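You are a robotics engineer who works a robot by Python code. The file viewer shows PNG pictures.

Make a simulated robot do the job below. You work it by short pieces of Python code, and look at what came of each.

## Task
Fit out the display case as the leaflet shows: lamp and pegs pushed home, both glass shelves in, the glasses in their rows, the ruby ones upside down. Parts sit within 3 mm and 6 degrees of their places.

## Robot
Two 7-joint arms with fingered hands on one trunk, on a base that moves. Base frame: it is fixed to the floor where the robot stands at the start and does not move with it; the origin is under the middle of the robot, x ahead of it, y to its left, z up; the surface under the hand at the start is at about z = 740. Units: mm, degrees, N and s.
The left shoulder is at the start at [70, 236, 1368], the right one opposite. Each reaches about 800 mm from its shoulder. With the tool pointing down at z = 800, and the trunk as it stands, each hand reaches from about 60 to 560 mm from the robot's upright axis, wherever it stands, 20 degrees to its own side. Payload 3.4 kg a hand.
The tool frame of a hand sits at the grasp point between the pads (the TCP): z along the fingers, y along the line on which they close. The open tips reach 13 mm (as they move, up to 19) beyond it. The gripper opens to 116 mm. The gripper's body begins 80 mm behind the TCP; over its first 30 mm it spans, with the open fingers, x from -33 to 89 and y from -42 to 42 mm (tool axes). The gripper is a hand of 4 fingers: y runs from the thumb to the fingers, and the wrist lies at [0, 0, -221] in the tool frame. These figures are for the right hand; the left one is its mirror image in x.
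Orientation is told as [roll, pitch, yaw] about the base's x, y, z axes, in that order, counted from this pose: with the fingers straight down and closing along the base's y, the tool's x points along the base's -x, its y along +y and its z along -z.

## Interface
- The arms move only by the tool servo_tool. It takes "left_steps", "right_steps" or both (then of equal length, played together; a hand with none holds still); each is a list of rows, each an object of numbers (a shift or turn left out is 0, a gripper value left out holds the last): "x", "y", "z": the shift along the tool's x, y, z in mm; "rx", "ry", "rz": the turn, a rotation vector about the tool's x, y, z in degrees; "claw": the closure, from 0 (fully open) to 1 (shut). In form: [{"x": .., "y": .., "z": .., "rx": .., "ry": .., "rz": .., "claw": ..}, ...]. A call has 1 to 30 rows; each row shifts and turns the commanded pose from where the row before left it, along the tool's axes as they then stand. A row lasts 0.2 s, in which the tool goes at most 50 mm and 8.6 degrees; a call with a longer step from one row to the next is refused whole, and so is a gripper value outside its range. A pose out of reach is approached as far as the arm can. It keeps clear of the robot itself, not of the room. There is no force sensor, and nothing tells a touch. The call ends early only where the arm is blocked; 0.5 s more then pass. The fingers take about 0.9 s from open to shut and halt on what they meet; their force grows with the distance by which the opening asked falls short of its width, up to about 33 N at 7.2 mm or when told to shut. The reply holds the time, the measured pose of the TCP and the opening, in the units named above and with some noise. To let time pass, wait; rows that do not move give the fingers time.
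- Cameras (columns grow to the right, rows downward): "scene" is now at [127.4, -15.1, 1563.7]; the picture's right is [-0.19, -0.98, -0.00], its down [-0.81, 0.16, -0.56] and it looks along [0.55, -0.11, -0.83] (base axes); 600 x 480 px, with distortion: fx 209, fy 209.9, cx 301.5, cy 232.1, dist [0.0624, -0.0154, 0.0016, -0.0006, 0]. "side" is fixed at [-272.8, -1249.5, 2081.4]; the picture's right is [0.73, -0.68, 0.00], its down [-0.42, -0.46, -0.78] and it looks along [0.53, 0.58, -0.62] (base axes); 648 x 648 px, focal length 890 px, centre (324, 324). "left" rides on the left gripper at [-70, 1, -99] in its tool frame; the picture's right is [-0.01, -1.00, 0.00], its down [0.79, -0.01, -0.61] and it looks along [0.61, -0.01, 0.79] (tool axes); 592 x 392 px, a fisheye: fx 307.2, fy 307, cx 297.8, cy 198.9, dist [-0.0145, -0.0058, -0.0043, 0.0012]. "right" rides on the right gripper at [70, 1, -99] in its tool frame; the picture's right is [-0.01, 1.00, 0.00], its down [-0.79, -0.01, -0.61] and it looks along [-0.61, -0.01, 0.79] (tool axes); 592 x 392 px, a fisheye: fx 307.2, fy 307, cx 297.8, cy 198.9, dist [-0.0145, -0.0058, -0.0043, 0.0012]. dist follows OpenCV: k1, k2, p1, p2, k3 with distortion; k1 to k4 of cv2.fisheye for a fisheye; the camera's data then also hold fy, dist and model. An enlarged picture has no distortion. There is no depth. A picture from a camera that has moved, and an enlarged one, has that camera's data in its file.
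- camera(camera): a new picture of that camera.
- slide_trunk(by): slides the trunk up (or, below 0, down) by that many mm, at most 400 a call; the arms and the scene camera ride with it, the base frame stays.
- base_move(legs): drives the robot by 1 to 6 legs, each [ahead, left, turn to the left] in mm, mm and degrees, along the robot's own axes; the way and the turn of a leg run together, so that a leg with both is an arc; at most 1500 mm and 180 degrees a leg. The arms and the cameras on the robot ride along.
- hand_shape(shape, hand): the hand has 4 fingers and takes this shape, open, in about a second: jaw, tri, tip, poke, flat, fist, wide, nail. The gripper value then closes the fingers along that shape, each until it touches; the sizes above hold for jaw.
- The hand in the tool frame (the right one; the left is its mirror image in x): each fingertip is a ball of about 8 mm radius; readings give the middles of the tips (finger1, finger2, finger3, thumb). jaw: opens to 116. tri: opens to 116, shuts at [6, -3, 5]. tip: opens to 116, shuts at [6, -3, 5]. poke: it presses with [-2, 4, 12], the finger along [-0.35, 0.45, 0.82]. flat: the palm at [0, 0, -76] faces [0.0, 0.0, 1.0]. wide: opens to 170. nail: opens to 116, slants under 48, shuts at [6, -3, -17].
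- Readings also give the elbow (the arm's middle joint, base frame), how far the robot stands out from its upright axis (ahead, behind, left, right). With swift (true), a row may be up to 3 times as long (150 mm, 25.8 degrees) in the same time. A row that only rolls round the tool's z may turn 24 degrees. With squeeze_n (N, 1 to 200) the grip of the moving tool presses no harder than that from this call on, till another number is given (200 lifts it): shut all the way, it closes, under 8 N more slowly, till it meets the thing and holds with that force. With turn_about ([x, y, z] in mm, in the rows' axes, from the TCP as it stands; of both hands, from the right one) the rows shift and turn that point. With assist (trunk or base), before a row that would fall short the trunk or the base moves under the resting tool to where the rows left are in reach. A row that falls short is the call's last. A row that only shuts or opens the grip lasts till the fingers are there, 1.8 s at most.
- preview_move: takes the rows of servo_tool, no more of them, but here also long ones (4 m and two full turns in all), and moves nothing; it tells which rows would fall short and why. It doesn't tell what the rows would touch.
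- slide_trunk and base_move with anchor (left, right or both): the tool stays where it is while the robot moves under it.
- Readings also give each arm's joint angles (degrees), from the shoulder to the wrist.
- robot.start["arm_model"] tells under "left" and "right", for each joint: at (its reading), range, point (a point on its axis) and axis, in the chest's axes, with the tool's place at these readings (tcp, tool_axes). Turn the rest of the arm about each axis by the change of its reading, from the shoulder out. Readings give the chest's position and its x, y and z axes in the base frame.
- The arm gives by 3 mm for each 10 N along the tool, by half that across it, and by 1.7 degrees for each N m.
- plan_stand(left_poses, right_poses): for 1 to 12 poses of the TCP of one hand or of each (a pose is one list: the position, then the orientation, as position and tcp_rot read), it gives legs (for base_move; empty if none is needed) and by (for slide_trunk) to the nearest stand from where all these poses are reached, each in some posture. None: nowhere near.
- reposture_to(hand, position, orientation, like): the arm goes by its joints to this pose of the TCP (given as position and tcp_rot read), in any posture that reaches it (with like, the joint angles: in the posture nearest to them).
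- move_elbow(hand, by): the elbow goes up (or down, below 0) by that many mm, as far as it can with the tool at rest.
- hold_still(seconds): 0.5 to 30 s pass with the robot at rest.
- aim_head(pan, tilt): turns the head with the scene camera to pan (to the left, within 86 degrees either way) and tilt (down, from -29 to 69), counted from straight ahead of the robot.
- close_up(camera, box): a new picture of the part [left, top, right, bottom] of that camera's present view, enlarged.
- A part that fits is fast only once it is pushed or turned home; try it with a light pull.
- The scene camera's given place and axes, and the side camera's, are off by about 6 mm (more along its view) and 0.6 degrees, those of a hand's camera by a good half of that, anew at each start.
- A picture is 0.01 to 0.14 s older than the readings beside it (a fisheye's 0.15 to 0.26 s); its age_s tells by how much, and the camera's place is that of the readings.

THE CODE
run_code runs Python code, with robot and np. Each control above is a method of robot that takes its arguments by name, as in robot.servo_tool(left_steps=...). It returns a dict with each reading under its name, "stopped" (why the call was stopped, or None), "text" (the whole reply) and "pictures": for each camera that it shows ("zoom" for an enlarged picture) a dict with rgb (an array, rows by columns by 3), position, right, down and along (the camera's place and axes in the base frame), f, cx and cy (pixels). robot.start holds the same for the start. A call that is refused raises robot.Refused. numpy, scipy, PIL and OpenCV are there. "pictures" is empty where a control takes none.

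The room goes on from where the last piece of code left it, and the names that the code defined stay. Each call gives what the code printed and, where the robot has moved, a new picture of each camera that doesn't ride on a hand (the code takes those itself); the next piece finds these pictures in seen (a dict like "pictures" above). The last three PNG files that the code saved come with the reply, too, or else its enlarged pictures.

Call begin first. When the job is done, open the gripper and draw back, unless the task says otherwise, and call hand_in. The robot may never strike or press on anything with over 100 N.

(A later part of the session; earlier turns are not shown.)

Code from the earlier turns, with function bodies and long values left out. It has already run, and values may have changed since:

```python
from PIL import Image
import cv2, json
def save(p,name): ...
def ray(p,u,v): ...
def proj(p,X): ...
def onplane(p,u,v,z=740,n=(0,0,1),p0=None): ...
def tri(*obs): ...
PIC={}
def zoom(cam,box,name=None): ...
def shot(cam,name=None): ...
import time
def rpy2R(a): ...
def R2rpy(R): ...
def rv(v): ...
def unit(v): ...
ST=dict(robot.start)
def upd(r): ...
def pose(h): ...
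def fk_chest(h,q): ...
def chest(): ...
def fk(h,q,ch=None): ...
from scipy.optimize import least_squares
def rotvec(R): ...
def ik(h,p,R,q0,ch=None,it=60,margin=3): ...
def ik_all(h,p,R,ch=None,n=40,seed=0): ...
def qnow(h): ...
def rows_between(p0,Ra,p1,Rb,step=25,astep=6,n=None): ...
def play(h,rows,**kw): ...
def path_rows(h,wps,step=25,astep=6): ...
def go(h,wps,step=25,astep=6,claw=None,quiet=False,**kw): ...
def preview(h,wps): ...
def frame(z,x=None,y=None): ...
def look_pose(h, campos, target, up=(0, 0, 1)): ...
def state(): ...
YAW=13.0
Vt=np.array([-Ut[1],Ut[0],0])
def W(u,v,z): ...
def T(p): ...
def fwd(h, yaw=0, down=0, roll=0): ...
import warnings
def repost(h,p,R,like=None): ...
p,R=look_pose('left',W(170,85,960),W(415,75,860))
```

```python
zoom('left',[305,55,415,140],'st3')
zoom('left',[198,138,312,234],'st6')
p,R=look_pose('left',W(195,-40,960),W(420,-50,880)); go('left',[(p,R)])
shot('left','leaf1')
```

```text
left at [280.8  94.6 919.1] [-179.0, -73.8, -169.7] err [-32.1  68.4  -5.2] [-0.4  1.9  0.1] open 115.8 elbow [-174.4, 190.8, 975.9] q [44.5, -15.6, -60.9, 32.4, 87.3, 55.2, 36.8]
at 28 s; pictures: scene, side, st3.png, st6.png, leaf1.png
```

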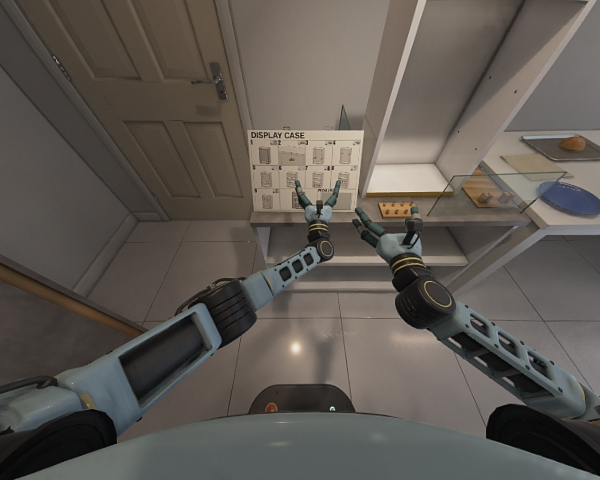

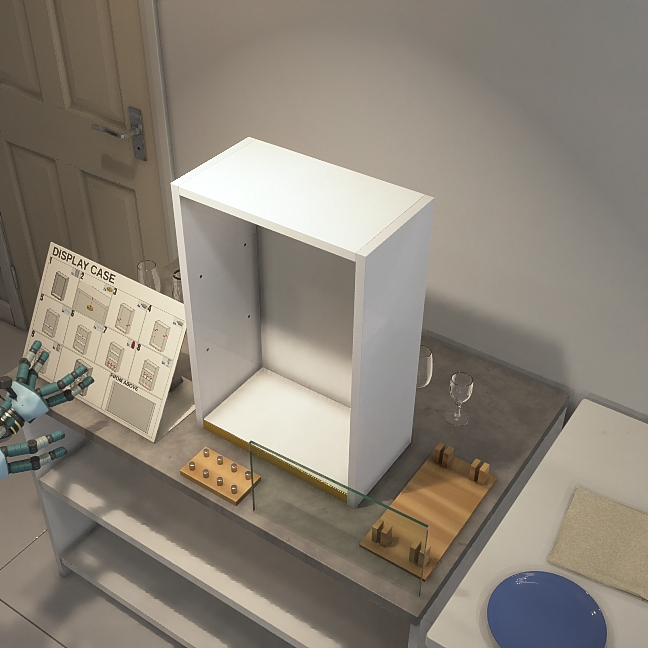

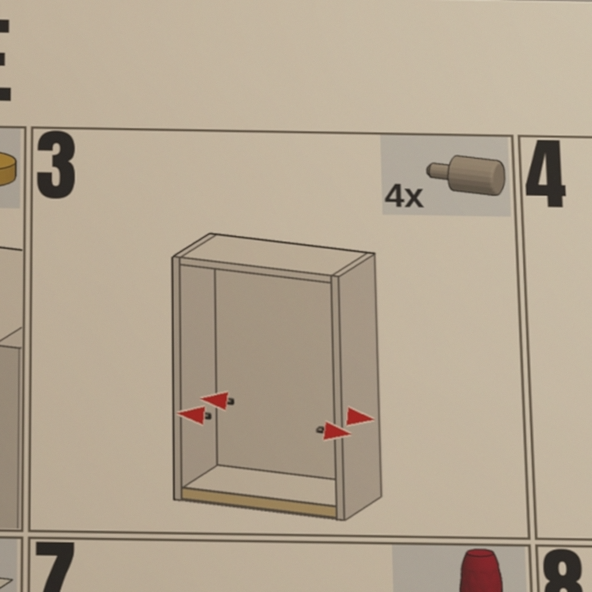

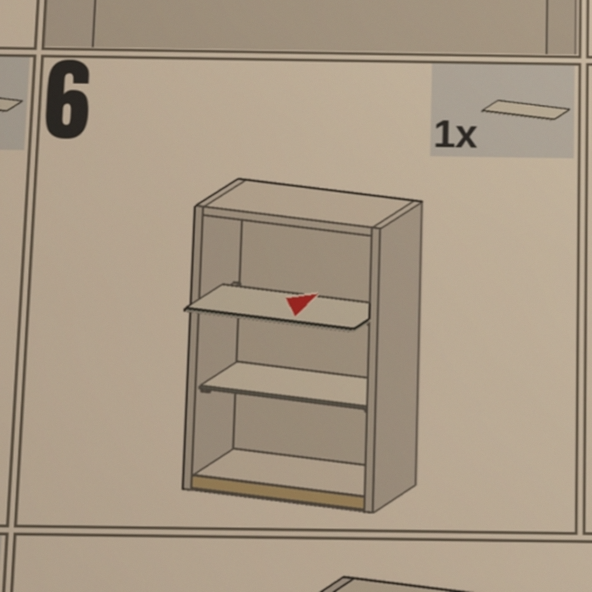

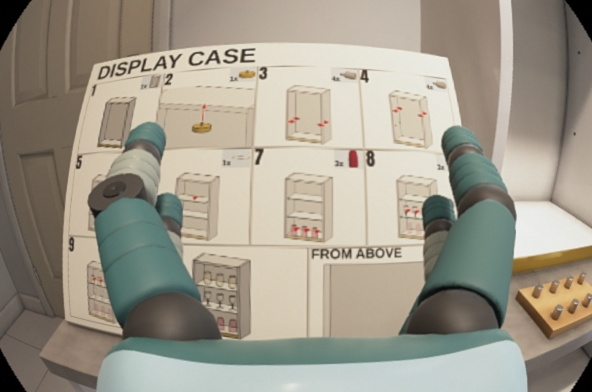

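```python
zoom('left',[360,65,460,235],'st48')
p,R=look_pose('left',W(160,105,900),W(375,105,800)); print(T(p))
r=go('left',[(p,R)]); print(r['text'][-300:])
shot('left','leaf2')
```

```text
[272.  105.3 853.5]
left at [241.4 164.4 854.6] [-179.8, -77.0, -166.4] err [0.1 0.7 1.1] [ 0.2 -0.2  0.1] open 115.8 elbow [-210.0, 250.3, 933.1] q [34.8, -1.8, -61.8, 47.2, 89.3, 56.3, 35.4]
00.0, -130.0]
trunk travel left (down, up): [-655.0, 285.0]
robot x, y, heading: [-395.4, 5.9, 12.9]
stands out: [680.0, 263.0, 297.0, 515.0]
chest position: [-395.1, -1.4, 1148.7]
chest axes: [[0.9751, 0.2218, -0.0021], [-0.2218, 0.9751, 0.0011], [0.0023, -0.0006, 1.0]]
head pan, tilt: [-0.1, 50.0]
at 29 s; pictures: scene, side, st48.png, leaf2.png
```

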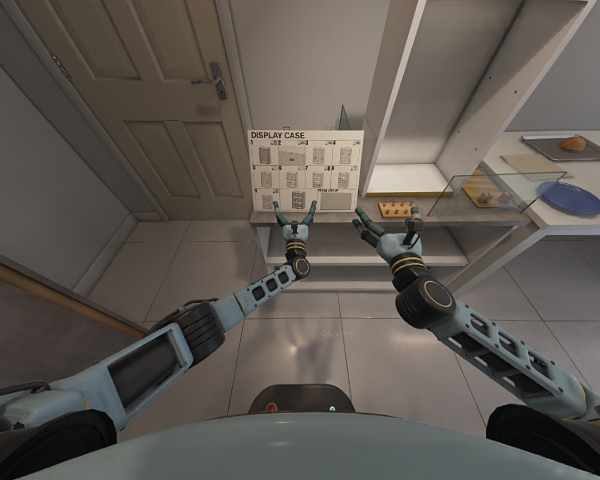

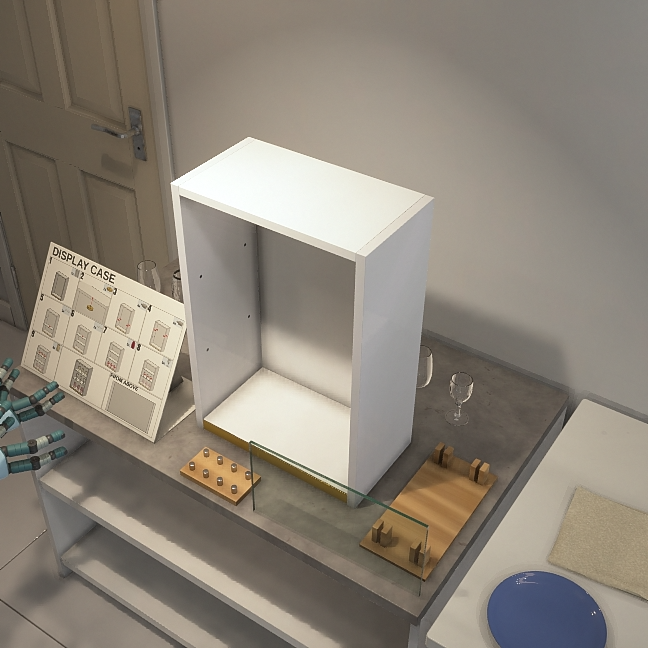

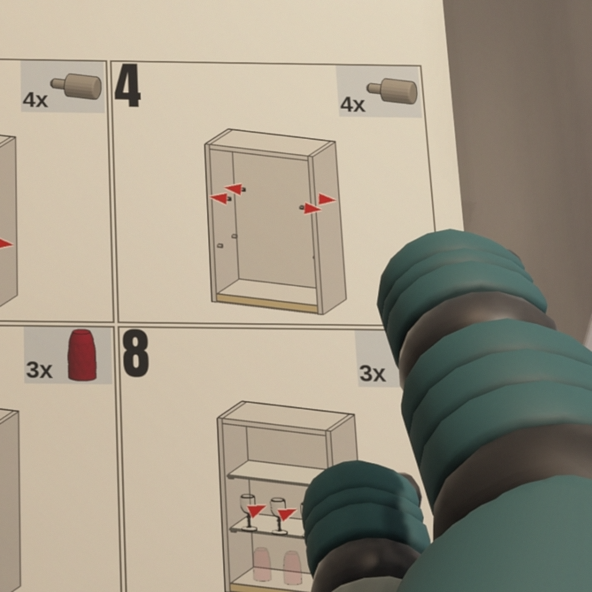

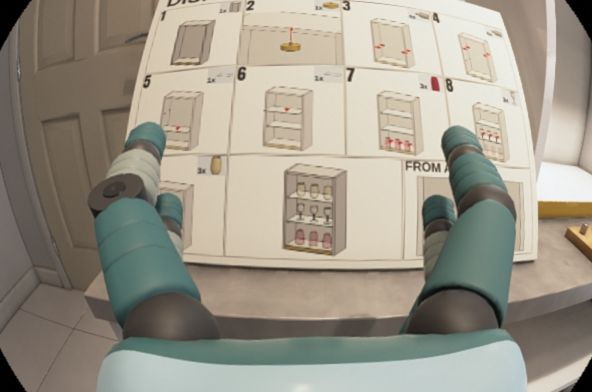

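```python
def zoomavg(cam,box,name,n=3):
    ps=[zoom(cam,box) for _ in range(n)]
    p=dict(ps[-1]); p['rgb']=np.mean([q['rgb'].astype(float) for q in ps],0).round().astype(np.uint8)
    PIC[name]=p; save(p,name+'.png'); return p
p=zoomavg('left',[264,160,362,258],'fin2')
def crop(p,box,s,name,grid=0):
    im=Image.fromarray(p['rgb'] if isinstance(p,dict) else p).crop(box); im=im.resize((int(im.width*s),int(im.height*s)),Image.BICUBIC)
    if grid:
        from PIL import ImageDraw
        d=ImageDraw.Draw(im)
        for x in range((box[0]//grid+1)*grid,box[2],grid):
            X=(x+.5-box[0])*s; d.line([(X,0),(X,8)],fill=(0,255,255)); d.text((X+2,8),str(x),fill=(0,255,255))
        for y in range((box[1]//grid+1)*grid,box[3],grid):
            Y=(y+.5-box[1])*s; d.line([(0,Y),(8,Y)],fill=(0,255,255)); d.text((10,Y-5),str(y),fill=(0,255,255))
    if name: im.save(name+'.png')
    return im
zoom('left',[135,68,235,168],'st5')
print(p['f'],p['cx'],p['cy'],p['rgb'].shape)
```

```text
1807.7 202.9 234.0 (592, 592, 3)
at 29 s; pictures: fin2.png, st5.png
```

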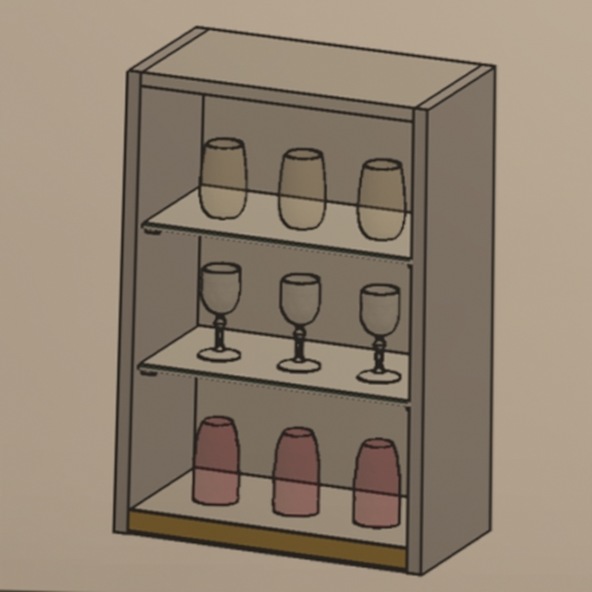

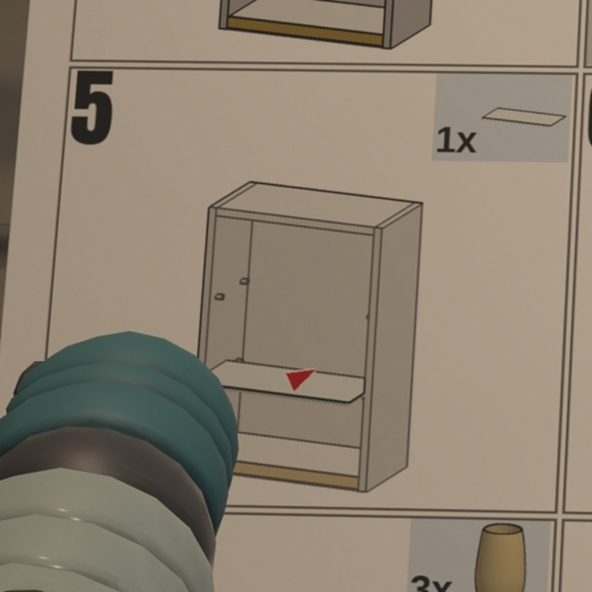

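```python
go('left',[(W(100,250,960),fwd('left'))])
go('right',[(W(60,-200,980),fwd('right'))])
r=upd(robot.base_move(legs=[[100,0,0]])); print(r['stopped'])
CAL={'left':[],'right':[]}
def zoomT(cam,box,name=None):
    p=dict(zoom(cam,box,name))
    if cam in('left','right'): p['tool']=pose(cam)
    p['cam']=cam
    if name: PIC[name]=p
    return p
def calviews(h,views):
    for (u,v,z,roll) in views:
        p,R=look_pose(h,W(u,v,z),W(420,75,890))
        a=unit(W(420,75,890)-W(u,v,z)); Q=rv(a*roll); c=W(u,v,z)
        p=c+Q@(p-c); R=Q@R
        go(h,[(p,R)],step=30,astep=8,quiet=True); upd(robot.hold_still(seconds=0.5))
        P,Rm=pose(h); print(T(P),np.linalg.norm(P-p).round(1),ST[h+'_joint angles'])
        CAL[h].append(zoomT(h,[150,30,446,326]))
calviews('left',[(160,75,1000,0),(170,200,1000,40),(170,200,930,80),(170,100,1080,-40),(170,-20,1000,-80),(170,-40,940,-20),(120,100,1000,20),(220,75,1130,0)])
Image.fromarray(np.vstack([np.hstack([cv2.resize(p['rgb'],(250,250)) for p in CAL['left'][i:i+4]]) for i in(0,4)])).save('a.png')
```

```text
left at [ 41.6 266.8 960. ] [6.1, -89.9, 6.6] err [0.4 0.7 0. ] [-0.   0.1 -0.3] open 115.8 elbow [-396.0, 426.3, 942.5] q [1.9, 45.5, -45.3, 133.9, 126.7, 59.8, -9.2]
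right at [ 104.8 -181.3  978.6] [-49.6, 89.4, 143.7] err [ 1.3  0.1 -1.4] [0.4 0.5 0.3] open 115.8 elbow [-285.0, -469.5, 1054.9] q [-48.5, 65.4, 6.9, 143.9, 125.0, 46.3, 13.9]
None
[273.   75.4 957.4] 0.6 [21.2, 6.6, -59.6, 90.8, 98.0, 60.0, 1.8]
[272.1 146.3 959.3] 1.3 [46.9, 51.6, -77.1, 101.2, 62.9, 24.7, 49.6]
[274.8 142.8 912.4] 1.9 [61.0, 48.6, -92.7, 87.5, 30.6, 31.5, 48.4]
[ 269.    91.6 1012.3] 3.1 [28.3, -6.4, -54.8, 98.0, 121.8, 86.0, 2.3]
[270.8  59.9 983.3] 45.6 [57.2, -19.0, -78.9, 58.5, 148.4, 113.4, 51.7]
[271.3  58.3 982.4] 75.7 [57.2, -19.4, -79.1, 57.8, 148.3, 113.2, 51.5]
[233.6  89.9 962.4] 1.7 [58.1, 29.5, -103.9, 107.2, 121.5, 77.4, 3.5]
[ 302.6   75.7 1040.7] 1.3 [55.7, 12.5, -68.4, 105.0, 163.6, 86.1, -20.8]
at 56 s; pictures: scene, side, a.png
```

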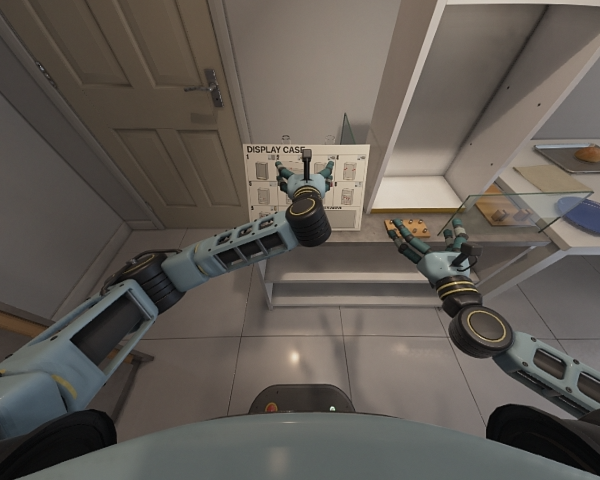

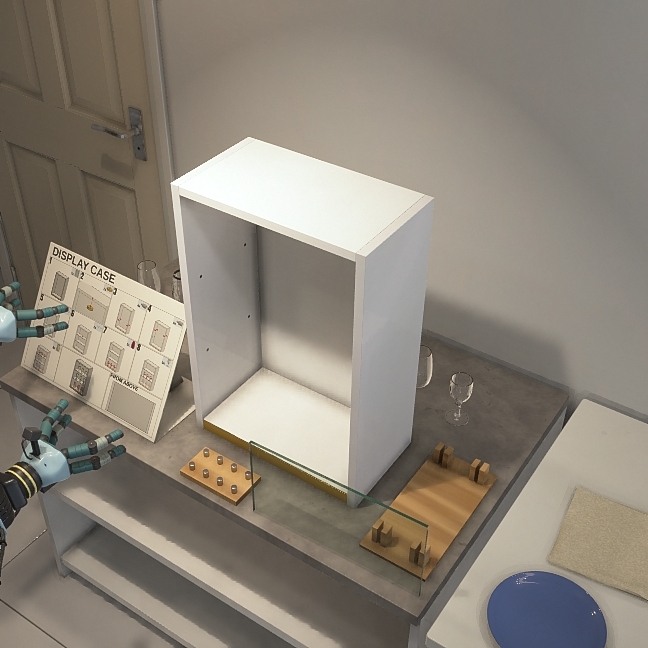

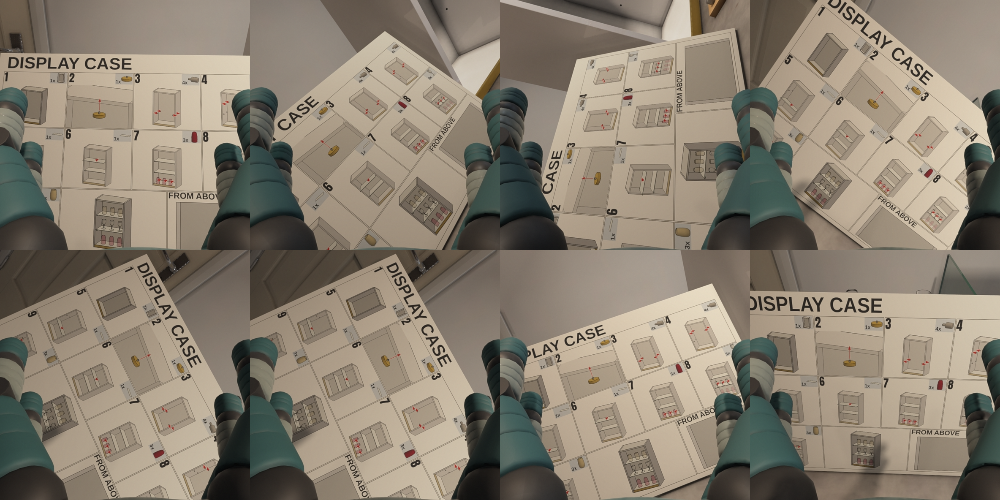

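```python
go('left',[(W(200,380,1020),fwd('left'))])
calviews('right',[(160,60,1000,0),(170,-30,1000,-40),(170,-30,930,-80),(170,60,1080,35),(170,110,1000,50),(170,160,940,10),(120,60,1000,-20),(220,75,1130,0)])
Image.fromarray(np.vstack([np.hstack([cv2.resize(p['rgb'],(250,250)) for p in CAL['right'][i:i+4]]) for i in(0,4)])).save('a.png')
go('right',[(W(200,-190,1020),fwd('right'))])
CAL['scene']=[]
for pan,tilt in((0,40),(0,55),(15,30),(-15,45)):
    upd(robot.aim_head(pan=pan,tilt=tilt)); s=shot('scene'); c=proj(s,W(420,75,890))
    p=zoomT('scene',[c[0]-75,c[1]-60,c[0]+75,c[1]+60]); p['full']=s; CAL['scene'].append(p)
```

```text
left at [ 109.   414.9 1021.1] [-144.3, -89.8, 157.6] err [-0.4 -0.4  1.1] [-0.1 -0.2  0.3] open 115.8 elbow [-324.3, 538.9, 1143.3] q [6.8, 92.1, -40.5, 142.9, 140.0, 60.2, 25.0]
[272.3  65.6 956.1] 1.9 [12.7, 10.6, -49.9, 98.2, 94.0, 47.7, 2.6]
[274.1  17.4 960.1] 2.0 [37.2, 51.2, -65.6, 103.5, 64.5, 19.7, 44.0]
[278.3  20.4 912.9] 0.9 [56.4, 50.2, -86.8, 89.2, 29.2, 28.2, 48.0]
[ 269.    61.8 1009.9] 1.0 [23.4, -4.5, -51.6, 101.9, 118.6, 80.9, -3.2]
[280.5  92.5 953.8] 2.2 [43.5, -15.2, -70.3, 60.1, 123.5, 103.0, 44.0]
[282.3 104.3 941.8] 25.2 [53.8, -17.7, -94.2, 46.7, 140.5, 107.6, 46.5]
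[235.   66.6 964.7] 1.9 [64.2, 30.8, -110.1, 109.7, 125.4, 82.3, 5.5]
[ 302.1   73.5 1039.5] 1.5 [52.5, 16.9, -65.3, 109.6, 163.6, 84.8, -22.6]
right at [ 237.3 -139.7 1019.2] [27.6, 90.0, -139.1] err [-0.3  0.4 -0.8] [-0.   0.   0.3] open 115.8 elbow [-93.9, -451.4, 1121.6] q [9.0, 87.9, -41.9, 143.2, 141.1, 59.8, 20.0]
at 92 s; pictures: scene, side, a.png
```

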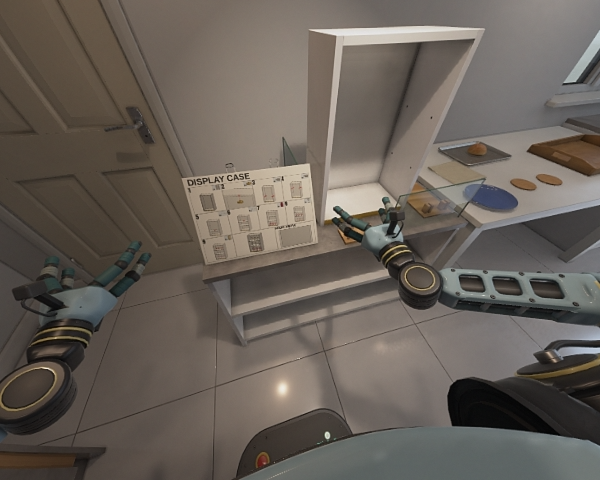

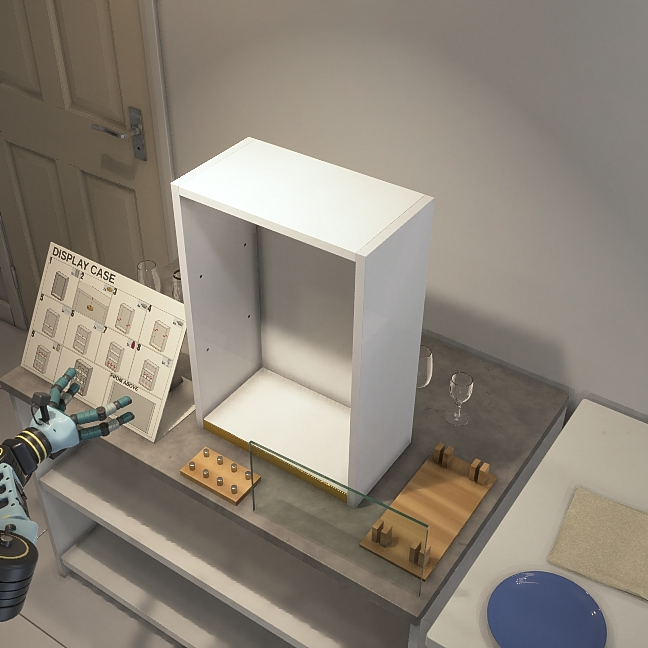

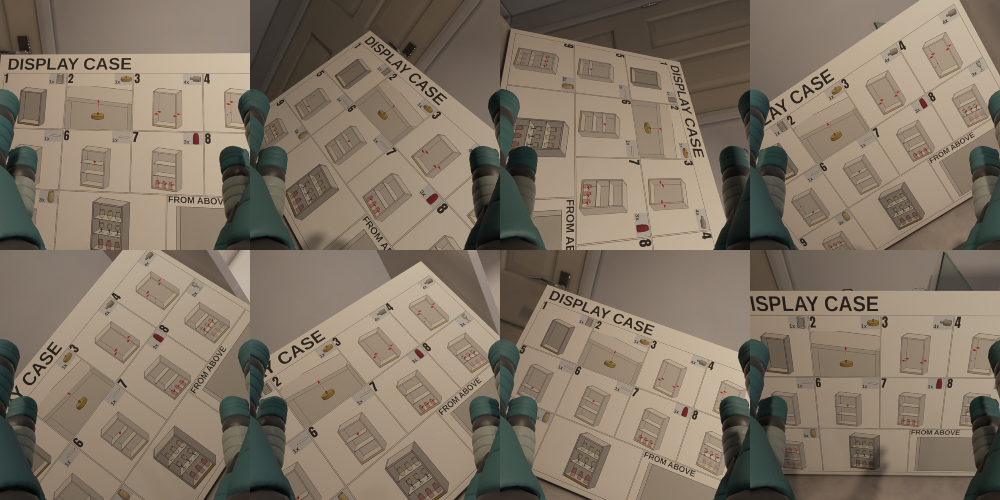

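```python
sift=cv2.SIFT_create(contrastThreshold=0.02,enable_precise_upscale=True) if 'enable_precise_upscale' in (cv2.SIFT_create.__doc__ or '') else cv2.SIFT_create(contrastThreshold=0.02)
views=CAL['left']+CAL['right']+CAL['scene']
feats=[]
for p in views:
    g=cv2.cvtColor(p['rgb'],cv2.COLOR_RGB2GRAY)
    m=(cv2.GaussianBlur(p['rgb'][:,:,0],(0,0),6)>105).astype(np.uint8)
    feats.append(sift.detectAndCompute(g,m))
bf=cv2.BFMatcher(); pairs=[]
for i in range(len(views)):
    for j in range(i+1,len(views)):
        ms=[a for a,b in bf.knnMatch(feats[i][1],feats[j][1],k=2) if a.distance<0.75*b.distance]
        if len(ms)<20: continue
        A=np.array([feats[i][0][m.queryIdx].pt for m in ms]); B=np.array([feats[j][0][m.trainIdx].pt for m in ms])
        H,inl=cv2.findHomography(A,B,cv2.RANSAC,1.0)
        if H is None or inl.sum()<25: continue
        k=np.where(inl.ravel())[0]; k=k[np.linspace(0,len(k)-1,min(len(k),40)).astype(int)]
        pairs.append((i,j,A[k],B[k]))
print(len(pairs),sum(1 for q in pairs if q[1]>=16))
def camR(p): return np.stack([p['right'],p['down'],p['along']],1).astype(float)
def orth(M):
    u,s,vt=np.linalg.svd(M); return u@vt
for p in views[:2]+views[8:10]: print((p['tool'][1].T@camR(p)).round(4).tolist(),p['tool'][1].T@(p['position']-p['tool'][0]),p['f'],p['cx'],p['cy'])
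for p in views[16:]: print(np.abs(camR(p)-camR(p['full'])).max(),p['f'],p['cx'],p['cy'])
def ba_res(x):
    n=unit(n0+x[0]*Vt+x[1]*e2); p0=W(420,75,890)+x[2]*n0
    cams=[]
    for i,p in enumerate(views):
        d=x[3+6*{'left':0,'right':1,'scene':2}[p['cam']]:][:6]; e=x[21+6*i:][:6]
        Rc=orth(camR(p)); c=np.array(p['position'],float)
        B=p['tool'][1] if 'tool' in p else camR(p['full'])
        cams.append((c+B@d[:3]+e[:3],rv(B@d[3:]+e[3:])@Rc))
    out=[]
    def hit(i,A):
        p=views[i]; c,Rc=cams[i]
        w=np.c_[(A[:,0]-p['cx'])/p['f'],(A[:,1]-p['cy'])/p['f'],np.ones(len(A))]@Rc.T
        return c+w*(((p0-c)@n)/(w@n))[:,None]
    for i,j,A,B in pairs:
        D=hit(i,A)-hit(j,B); out.append(np.c_[D@Vt,D@e2].ravel()/0.6)
    e=x[21:].reshape(-1,6); out.append((e/[.3,.3,.3,.08,.08,.08]).ravel())
    out.append((x[3:21].reshape(3,6)/[4,4,4,.5,.5,.5]).ravel())
    return np.concatenate(out)
n0=unit(W(-0.9,0,0.42)); e2=np.cross(n0,Vt)
t0=time.time()
sol=least_squares(ba_res,np.zeros(21+6*len(views)),loss='soft_l1',max_nfev=15)
x=sol.x; print(time.time()-t0,np.sqrt(np.mean(sol.fun**2)))
cov=np.sqrt(np.diag(np.linalg.inv(sol.jac.T@sol.jac)))
with np.printoptions(precision=2):
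    print(x[:3]); print(x[3:21].reshape(3,6)); print(cov[3:21].reshape(3,6)); print(x[21:].reshape(-1,6))
```

```text
190 70
[[-0.0111, 0.794, 0.6078], [-1.0, -0.0086, -0.007], [-0.0004, -0.6078, 0.794]] [-70.8  -0.7 -98. ] 493.3 295.4 345.2
[[-0.0108, 0.796, 0.6052], [-0.9999, -0.0079, -0.0075], [-0.0013, -0.6053, 0.7961]] [-70.8   2.  -98.5] 493.3 295.4 345.2
[[-0.0094, -0.797, -0.6039], [1.0, -0.0069, -0.0063], [0.0009, -0.6039, 0.797]] [ 71.3   1.3 -98.3] 493.3 295.4 345.2
[[-0.01, -0.7933, -0.6087], [0.9999, -0.0091, -0.0044], [-0.0019, -0.6086, 0.7934]] [  70.1    0.9 -100.7] 493.3 295.4 345.2
0.0 841.6 287.5 239.1
0.0 842.4 286.8 494.8
0.0 850.5 86.8 53.0
0.0 843.4 480.5 310.4
33.92699980735779 8.01913594382405
[ 0.02 -0.09 -2.93]
[[-2.67  0.49 -4.14 -0.17  0.1   0.1 ]
 [-0.69  0.19  2.21  0.42  0.25 -0.18]
 [ 0.11  0.06  1.16 -0.3   0.29  0.3 ]]
[[0.64 0.31 0.77 0.09 0.08 0.08]
 [0.63 0.28 0.73 0.11 0.08 0.09]
 [0.88 0.91 2.13 0.1  0.1  0.12]]
[[-0.93 -0.22  0.22  0.11 -0.05  0.02]
 [-0.08 -0.29  0.06 -0.31  0.01 -0.76]
 [ 0.35 -0.46  0.47 -0.55 -1.07 -0.79]
 [-0.78 -0.21  0.41 -0.38  0.43 -0.49]
 [-0.9  -0.45  0.37  0.05 -0.04 -0.  ]
 [-1.1  -0.6   0.43 -0.01  0.09 -0.15]
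 [-0.46 -0.05  0.13 -0.02 -0.16 -0.15]
 [-0.54 -0.08  0.23 -0.31  1.09  0.07]
 [-0.18 -0.01  0.06 -0.07  0.02  0.07]
 [ 0.41  0.82  0.01  0.37 -0.01  0.62]
 [ 0.43  0.64  0.5   0.48 -0.6   0.18]
 [ 0.15  0.13 -0.22  0.11  0.4   0.3 ]
 [-0.05  0.    0.08 -0.1  -0.12 -0.01]
 [-0.15 -0.04  0.23 -0.22 -0.54 -0.21]
 [ 0.27  0.18 -0.01  0.07 -0.04  0.18]
 [ 0.19  0.02 -0.68 -0.17  1.05  0.1 ]
 [ 0.2   0.02 -0.19 -0.02  0.11 -0.09]
 [ 0.22  0.03 -0.16  0.04 -0.17 -0.11]
 [ 0.27 -0.01 -0.29 -0.19  0.26 -0.27]
 [ 0.19  0.06 -0.17  0.09 -0.    0.09]]
at 92 s; pictures: none, as the robot has not moved
```

```python
def hit0(i,A):
    p=views[i]; c=np.array(p['position'],float); w=np.c_[(A[:,0]-p['cx'])/p['f'],(A[:,1]-p['cy'])/p['f'],np.ones(len(A))]@camR(p).T
    n=unit(n0+0.02*Vt-0.09*e2); return c+w*(((W(420,75,890)-c)@n)/(w@n))[:,None]
pairs=[]
for i in range(len(views)):
    for j in range(i+1,len(views)):
        ms=[a for a,b in bf.knnMatch(feats[i][1],feats[j][1],k=2) if a.distance<0.8*b.distance]
        A=np.array([feats[i][0][m.queryIdx].pt for m in ms]); B=np.array([feats[j][0][m.trainIdx].pt for m in ms])
        ok=(np.linalg.norm(hit0(i,A)-hit0(j,B),axis=1)<25)&(np.linalg.norm(A-B,axis=1)>2)
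        A,B=A[ok],B[ok]
        if len(A)<20: continue
        H,inl=cv2.findHomography(A,B,cv2.RANSAC,1.0)
        if H is None or inl.sum()<25: continue
        k=np.where(inl.ravel())[0]; k=k[np.linspace(0,len(k)-1,min(len(k),30)).astype(int)]
        pairs.append((i,j,A[k],B[k]))
print(len(pairs))
x0=np.zeros(21+6*len(views)); x0[:2]=[.02,-.09]
sol=least_squares(ba_res,x0,loss='soft_l1',max_nfev=12)
x=sol.x; print(np.sqrt(np.mean(sol.fun**2)))
cov=np.sqrt(np.diag(np.linalg.inv(sol.jac.T@sol.jac)))
with np.printoptions(precision=2):
    print(x[:3]); print(x[3:21].reshape(3,6)); print(cov[3:21].reshape(3,6)); print(x[21:].reshape(-1,6))
    rr=[]
    for k in range(8):
        upd(robot.hold_still(seconds=0.5)); P,Rm=pose('right'); s=shot('right')
        rr.append(np.r_[P,rotvec(Rm@fwd('right').T),s['position'],rotvec(orth(camR(s))@fwd('right').T)])
    print(np.array(rr))
```

```text
190
0.6370870458183308
[ 0.02 -0.09 -6.43]
[[-3.11  1.36 -5.25 -0.22  0.08 -0.03]
 [-0.2  -0.34  2.74  0.61  0.09 -0.28]
 [ 0.29  0.24  1.49 -0.25  0.24  0.16]]
[[0.85 0.43 0.96 0.1  0.07 0.09]
 [0.84 0.4  0.92 0.11 0.08 0.1 ]
 [0.9  0.95 2.29 0.11 0.1  0.12]]
[[-1.51 -0.1   0.34  0.13  0.03  0.08]
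 [ 0.57 -1.24 -0.26 -0.05  0.11 -0.35]
 [ 1.78 -1.41  1.21 -0.14 -0.64 -0.32]
 [-1.43 -0.63  0.54 -0.25  0.25 -0.24]
 [-1.82 -0.77  0.75  0.09 -0.11  0.11]
 [-3.05 -1.67  1.1   0.09 -0.02  0.01]
 [-0.07  0.1   0.19  0.02 -0.02 -0.04]
 [-0.55 -0.05 -0.68 -0.25  0.75  0.2 ]
 [-0.89  0.01  0.27 -0.03  0.08  0.02]
 [ 0.73  2.11  0.03  0.28 -0.11  0.35]
 [ 0.65  1.23  1.53  0.29 -0.41  0.09]
 [ 0.29  0.54 -0.46  0.08  0.35  0.25]
 [-0.57  0.18  0.34  0.03  0.1   0.1 ]
 [-1.11  0.1   0.72 -0.04 -0.28 -0.06]
 [ 0.23  0.39  0.04  0.15 -0.05  0.15]
 [ 0.39  0.08 -1.63 -0.12  0.7   0.14]
 [ 0.15  0.01 -0.17 -0.03  0.07 -0.  ]
 [ 0.17 -0.   -0.08 -0.01 -0.2  -0.05]
 [ 0.57 -0.02 -0.6  -0.18  0.26 -0.17]
 [ 0.13  0.09 -0.13  0.08 -0.06  0.16]]
[[ 237.2  -139.6  1019.2    -0.08    0.06    0.2   140.5  -162.6  1089.9    77.98   48.38  -29.1 ]
 [ 237.2  -139.6  1019.2    -0.08    0.06    0.2   140.5  -162.6  1089.9    77.99   48.38  -29.09]
 [ 237.2  -139.6  1019.2    -0.08    0.06    0.    140.5  -162.6  1089.8    77.98   48.38  -29.1 ]
 [ 237.2  -139.6  1019.2    -0.     -0.      0.1   140.5  -162.6  1089.9    77.99   48.38  -29.09]
 [ 237.2  -139.6  1019.2    -0.08    0.06    0.2   140.5  -162.6  1089.9    77.98   48.38  -29.1 ]
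 [ 237.2  -139.6  1019.2    -0.08    0.06    0.2   140.5  -162.6  1089.9    77.99   48.38  -29.09]
 [ 237.2  -139.6  1019.2    -0.08    0.06    0.    140.5  -162.6  1089.9    77.98   48.39  -29.09]
 [ 237.2  -139.6  1019.2    -0.08    0.06    0.2   140.5  -162.6  1089.9    77.99   48.38  -29.09]]
at 96 s; pictures: scene, side
```

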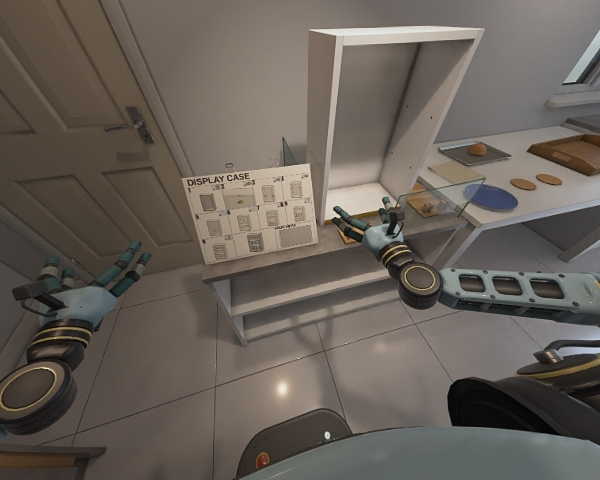

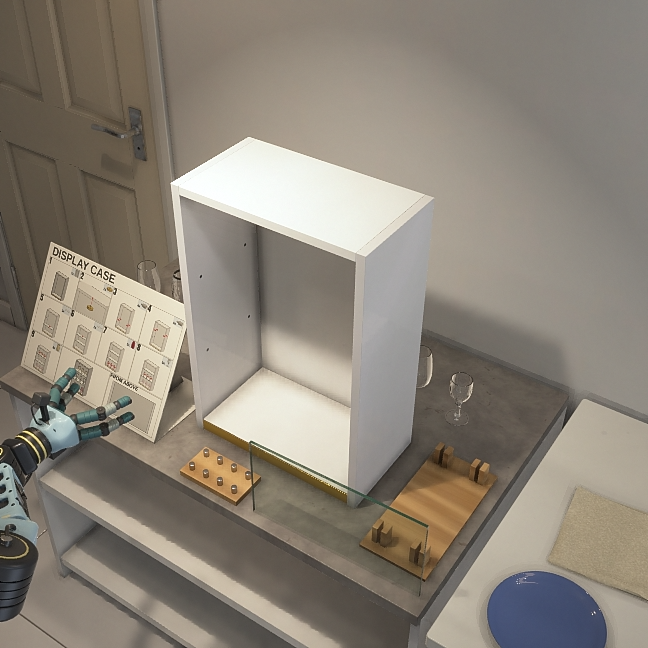

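```python
CI={'left':0,'right':1,'scene':2}
for p in views: p['Rc']=orth(camR(p))
def ba_res2(x,freef=True):
    n=unit(n0+x[0]*0.01*Vt+x[1]*0.01*e2); p0=W(420,75,890)+x[2]*n0
    cams=[]
    for i,p in enumerate(views):
        k=CI[p['cam']]; d=x[3+6*k:][:6]; e=x[24+6*i:][:6]
        B=p['tool'][1] if 'tool' in p else p['Rc']
        cams.append((np.array(p['position'],float)+B@d[:3]+e[:3],rv(B@d[3:]+e[3:])@p['Rc'],p['f']*(1+x[21+k]*0.01)))
    out=[]
    def hit(i,A):
        p=views[i]; c,Rc,f=cams[i]
        w=np.c_[(A[:,0]-p['cx'])/f,(A[:,1]-p['cy'])/f,np.ones(len(A))]@Rc.T
        return c+w*(((p0-c)@n)/(w@n))[:,None]
    for i,j,A,B in pairs[::2]:
        D=hit(i,A)-hit(j,B); out.append(np.c_[D@Vt,D@e2].ravel()/0.5)
    e=x[24:].reshape(-1,6); out.append((e/[.4,.4,.4,.1,.1,.1]).ravel())
    out.append((x[3:21].reshape(3,6)/[4,4,4,.5,.5,.5]).ravel()); out.append(x[21:24]/(3 if freef else 0.001))
    return np.concatenate(out)
x0=np.zeros(24+6*len(views)); x0[:3]=[2,-9,-6]
sol=least_squares(ba_res2,x0,method='lm',max_nfev=2500)
x=sol.x; print(sol.status,np.sqrt(np.mean(sol.fun**2)))
cov=np.sqrt(np.diag(np.linalg.inv(sol.jac.T@sol.jac)))
with np.printoptions(precision=2):
    print(x[:3],x[21:24],cov[21:24]); print(x[3:21].reshape(3,6)); print(cov[3:21].reshape(3,6)); print(x[24:].reshape(-1,6))
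```

```text
2 0.42873789056525136
[  2.24  -8.8  -18.19] [-0.01  0.24 -0.04] [0.22 0.2  0.24]
[[ 0.66  2.83 -3.14  0.2   0.11  0.04]
 [-4.25 -2.23  4.79  0.17  0.11 -0.21]
 [ 0.21  2.31 -4.25 -0.04  0.25  0.47]]
[[0.66 0.24 0.85 0.07 0.05 0.06]
 [0.6  0.23 0.76 0.07 0.05 0.06]
 [0.8  0.82 2.35 0.08 0.08 0.09]]
[[-0.08  0.35 -0.4   0.1  -0.04  0.02]
 [ 0.4  -0.54 -0.82  0.01  0.14  0.04]
 [ 0.55 -0.52  0.44 -0.05 -0.05 -0.01]
 [-0.24 -0.29  0.33 -0.02 -0.   -0.03]
 [-0.41  0.37  0.51  0.02 -0.07  0.04]
 [-1.29 -0.78  0.46  0.04 -0.01 -0.02]
 [ 0.2   0.15 -0.2   0.01  0.   -0.01]
 [ 0.42  0.15 -0.39  0.01  0.02  0.06]
 [-0.33 -0.52 -0.07 -0.07  0.02 -0.04]
 [ 0.74  0.81  0.36  0.04 -0.12  0.05]
 [ 0.18 -0.79  0.27  0.01 -0.01 -0.1 ]
 [ 0.63  0.12  0.    0.08 -0.01  0.02]
 [-0.32  0.17 -0.51 -0.01  0.1   0.03]
 [-1.03  0.6   0.6  -0.05 -0.06 -0.  ]
 [-0.48  0.46 -0.08  0.05 -0.02  0.09]
 [ 1.01  0.21 -0.44  0.08  0.02 -0.03]
 [-0.06 -0.01  0.06 -0.01  0.02 -0.01]
 [ 0.31  0.07 -0.05  0.05 -0.08 -0.  ]
 [ 0.01 -0.17 -0.12 -0.1   0.03 -0.08]
 [-0.21  0.16  0.04  0.08 -0.01  0.04]]
at 96 s; pictures: none, as the robot has not moved
```

```python
sol=least_squares(lambda x:ba_res2(x,False),sol.x*np.r_[np.ones(21),0,0,0,np.ones(len(sol.x)-24)],method='lm',max_nfev=1500)
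x=sol.x; DCAM={k:x[3+6*i:9+6*i].copy() for k,i in CI.items()}
with np.printoptions(precision=2): print(DCAM)
LEAF=(W(420,75,890)+x[2]*n0,unit(n0+x[0]*0.01*Vt+x[1]*0.01*e2)); print(T(LEAF[0]),T(LEAF[1])*100)
lib='''
SIDEFIX=np.zeros(6)
def fix(p,cam):
    p=dict(p); p['cam']=cam; Rc=orth(camR(p)); c=np.array(p['position'],float); p['raw']=(c.copy(),Rc.copy())
    if cam=='side': d=SIDEFIX; B=np.eye(3)
    elif cam=='scene': d=DCAM[cam]; B=Rc
    else: d=DCAM[cam]; p['tool']=pose(cam); B=p['tool'][1]; p['open']=ST[cam+'_opening']
    Rc=rv(B@d[3:])@Rc; p['position']=c+B@d[:3]; p['right'],p['down'],p['along']=Rc.T
    return p
def zoom(cam,box,name=None):
    p=fix(robot.close_up(camera=cam,box=[float(b) for b in box])['pictures']['zoom'],cam)
    if name: PIC[name]=p; save(p,name+'.png')
    return p
def shot(cam,name=None):
    p=fix(robot.camera(camera=cam)['pictures'][cam],cam)
    if name: PIC[name]=p; save(p,name+'.png')
    return p
SIZE={'scene':(600,480),'side':(648,648),'left':(592,392),'right':(592,392)}
def zoomat(cam,X,w,name=None,full=None,keep=True):
    s=full or shot(cam); c=proj(s,X); Wd,Hd=SIZE[cam]; hh=w*(0.8 if cam=='scene' else 1)
    l=np.clip(c[0]-w/2,0,Wd-w); t=np.clip(c[1]-hh/2,0,Hd-hh)
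    p=zoom(cam,[l,t,l+w,t+hh],name if keep else None)
    if name: PIC[name]=p
    return p
def base_uv():
    b=ST['robot x, y, heading']; t=T([b[0],b[1],0]); return t[0],t[1],b[2]-YAW
def base_to(u,v,hd=0,**kw):
    b=ST['robot x, y, heading']; d=W(u,v,0)[:2]-b[:2]; a=np.radians(b[2]); 
    legs=[[float(d[0]*np.cos(a)+d[1]*np.sin(a)),float(-d[0]*np.sin(a)+d[1]*np.cos(a)),0.]]
    if np.linalg.norm(d)<2: legs=[]
    t=hd+YAW-b[2]
    if abs(t)>0.6: legs.append([0,0,float(t)])
    if not legs: return
    r=upd(robot.base_move(legs=legs,**kw)); print('base',r['stopped'],np.array(base_uv())); return r
def trunk_to(z,**kw):
    d=z-ST['chest position'][2]
    while abs(d)>3:
        s=float(np.clip(d,-400,400)); r=upd(robot.slide_trunk(by=s,**kw)); d-=s
        if r['stopped']: print(r['stopped']); break
    print('chest z',ST['chest position'][2])
'''
exec(lib); open('lib2.py','w').write(lib)
base_to(-384,95)
base_to(-384,-378)
upd(robot.aim_head(pan=0,tilt=25)); state()
shot('scene','s1'); shot('left','l1'); shot('right','r1')
Image.fromarray(np.vstack([PIC['l1']['rgb'],PIC['r1']['rgb']])).save('a.png')
import os
for n in('s1','l1','r1'): os.remove(n+'.png')
```

```text
{'left': array([ 0.66,  2.79, -3.2 ,  0.19,  0.11,  0.04]), 'right': array([-4.65, -2.2 ,  5.41,  0.18,  0.1 , -0.21]), 'scene': array([ 0.4 ,  2.26, -4.67, -0.05,  0.23,  0.47])}
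[436.6  75.  882.3] [-86.5   2.2  50.1]
base None [-389.4   94.8   -0.2]
base None [-382.1 -374.1    0.1]
t 102.5; robot x, y, heading [-288.2, -450.5, 13.1]; chest position [-284.0, -451.3, 1148.1]; trunk travel left (down, up) [-655.0, 285.0]; stands out [504.0, 263.0, 576.0, 574.0]; head pan, tilt [-0.1, 25.1]; 
left [123.3, -58.6, 1021.2] [-139.3, -89.9, 152.8] 115.8 jaw elbow [-309.5, 64.6, 1138.7] [6.8, 92.1, -40.5, 143.0, 139.9, 60.2, 25.1]
right [254.1, -610.5, 1019.9] [37.0, 89.9, -129.7] 115.8 jaw elbow [-75.3, -924.3, 1121.2] [9.0, 87.9, -41.9, 143.2, 141.1, 59.8, 19.9]
at 103 s; pictures: scene, side, a.png
```

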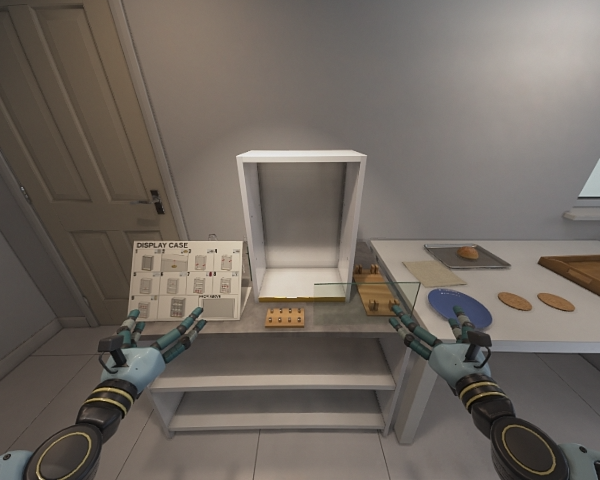

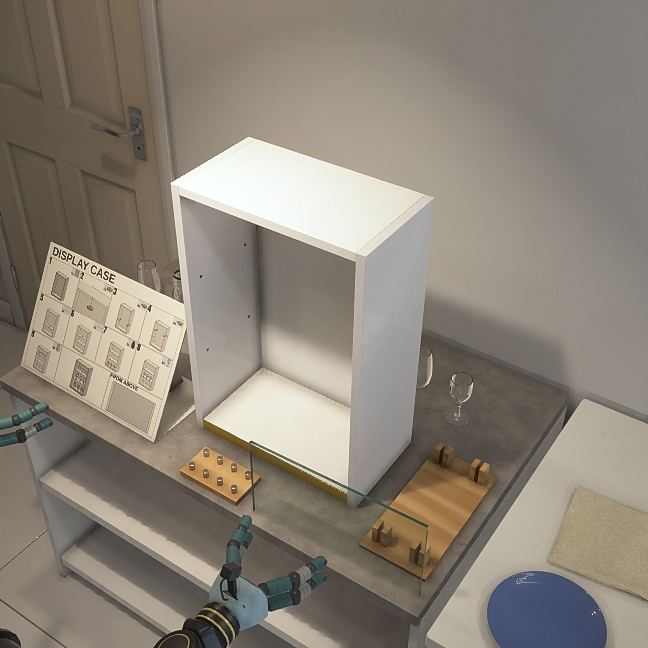

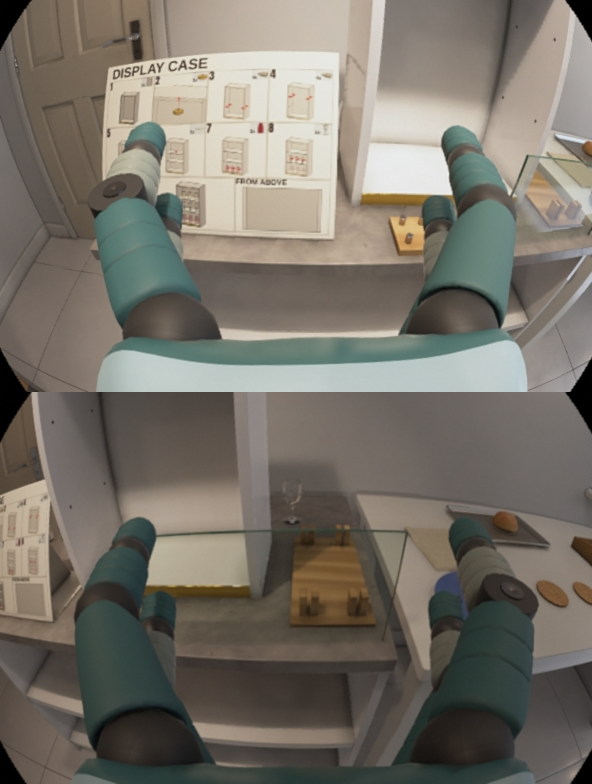

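```python
# reference leaflet features in 3D
REF=[]
for i in (0,7,8,15,3):
    p=views[i]; d=DCAM[p['cam']]; e=x[24+6*i:][:6]; B=p['tool'][1]
    c=np.array(p['position'])+B@d[:3]+e[:3]; Rc=rv(B@d[3:]+e[3:])@p['Rc']
    A=np.array([k.pt for k in feats[i][0]]); w=np.c_[(A[:,0]-p['cx'])/p['f'],(A[:,1]-p['cy'])/p['f'],np.ones(len(A))]@Rc.T
    REF.append((c+w*(((LEAF[0]-c)@LEAF[1])/(w@LEAF[1]))[:,None],feats[i][1]))
def leafmatch(p,tol=25):
    k,dsc=sift.detectAndCompute(cv2.cvtColor(p['rgb'],cv2.COLOR_RGB2GRAY),None); X=[];U=[]
    for P3,D in REF:
        for a,b in bf.knnMatch(D,dsc,k=2):
            if a.distance<0.8*b.distance: X.append(P3[a.queryIdx]); U.append(k[a.trainIdx].pt)
    X=np.array(X);U=np.array(U); H=np.array([onplane(p,*u,n=LEAF[1],p0=LEAF[0]) for u in U])
    ok=np.linalg.norm(H-X,axis=1)<tol; X,U,H=X[ok],U[ok],H[ok]
    _,inl=cv2.findHomography(np.c_[X@Vt,X@e2],U,cv2.RANSAC,1.2); inl=inl.ravel()>0
    return X[inl],U[inl],H[inl]
for cam,w in(('left',220),('scene',130)):
    p=zoomat(cam,LEAF[0],w); X,U,H=leafmatch(p); print(cam,len(X),T((H-X).mean(0)),T((H-X)).std(0))
def look(h,cam,tg,**kw):
    p,R=look_pose(h,W(*cam),W(*tg)); go(h,[(p,R)],quiet=True,**kw); upd(robot.hold_still(seconds=0.5)); P,_=pose(h); print(h,'tcp',T(P),'err',np.linalg.norm(P-p).round(1),'elbow',T(ST[h+'_elbow']),ST[h+'_joint angles'])
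look('left',(130,-230,1130),(500,-430,950)); look('right',(130,-520,1130),(500,-320,950))
zoom('left',[150,0,450,300],'cl1'); zoom('right',[150,0,450,300],'cr1')
zoomat('scene',W(420,-378,1030),230,'cs1')
```

```text
left 1109 [-0.4 -1.7 -0.6] [0.1 0.3 0.2]
scene 798 [ 1.2 -2.3  2.1] [0.1 0.3 0.2]
left tcp [ 231.5 -281.9 1085.2] err 3.0 elbow [-172.4   28.8  982.3] [34.2, 42.9, -46.0, 112.1, 136.0, 21.5, 3.8]
right tcp [ 229.7 -466.7 1087.9] err 1.0 elbow [-170.9 -782.5  985.5] [35.1, 43.1, -47.3, 113.0, 136.8, 23.1, 2.8]
at 110 s; pictures: scene, side, cl1.png, cr1.png, cs1.png
```

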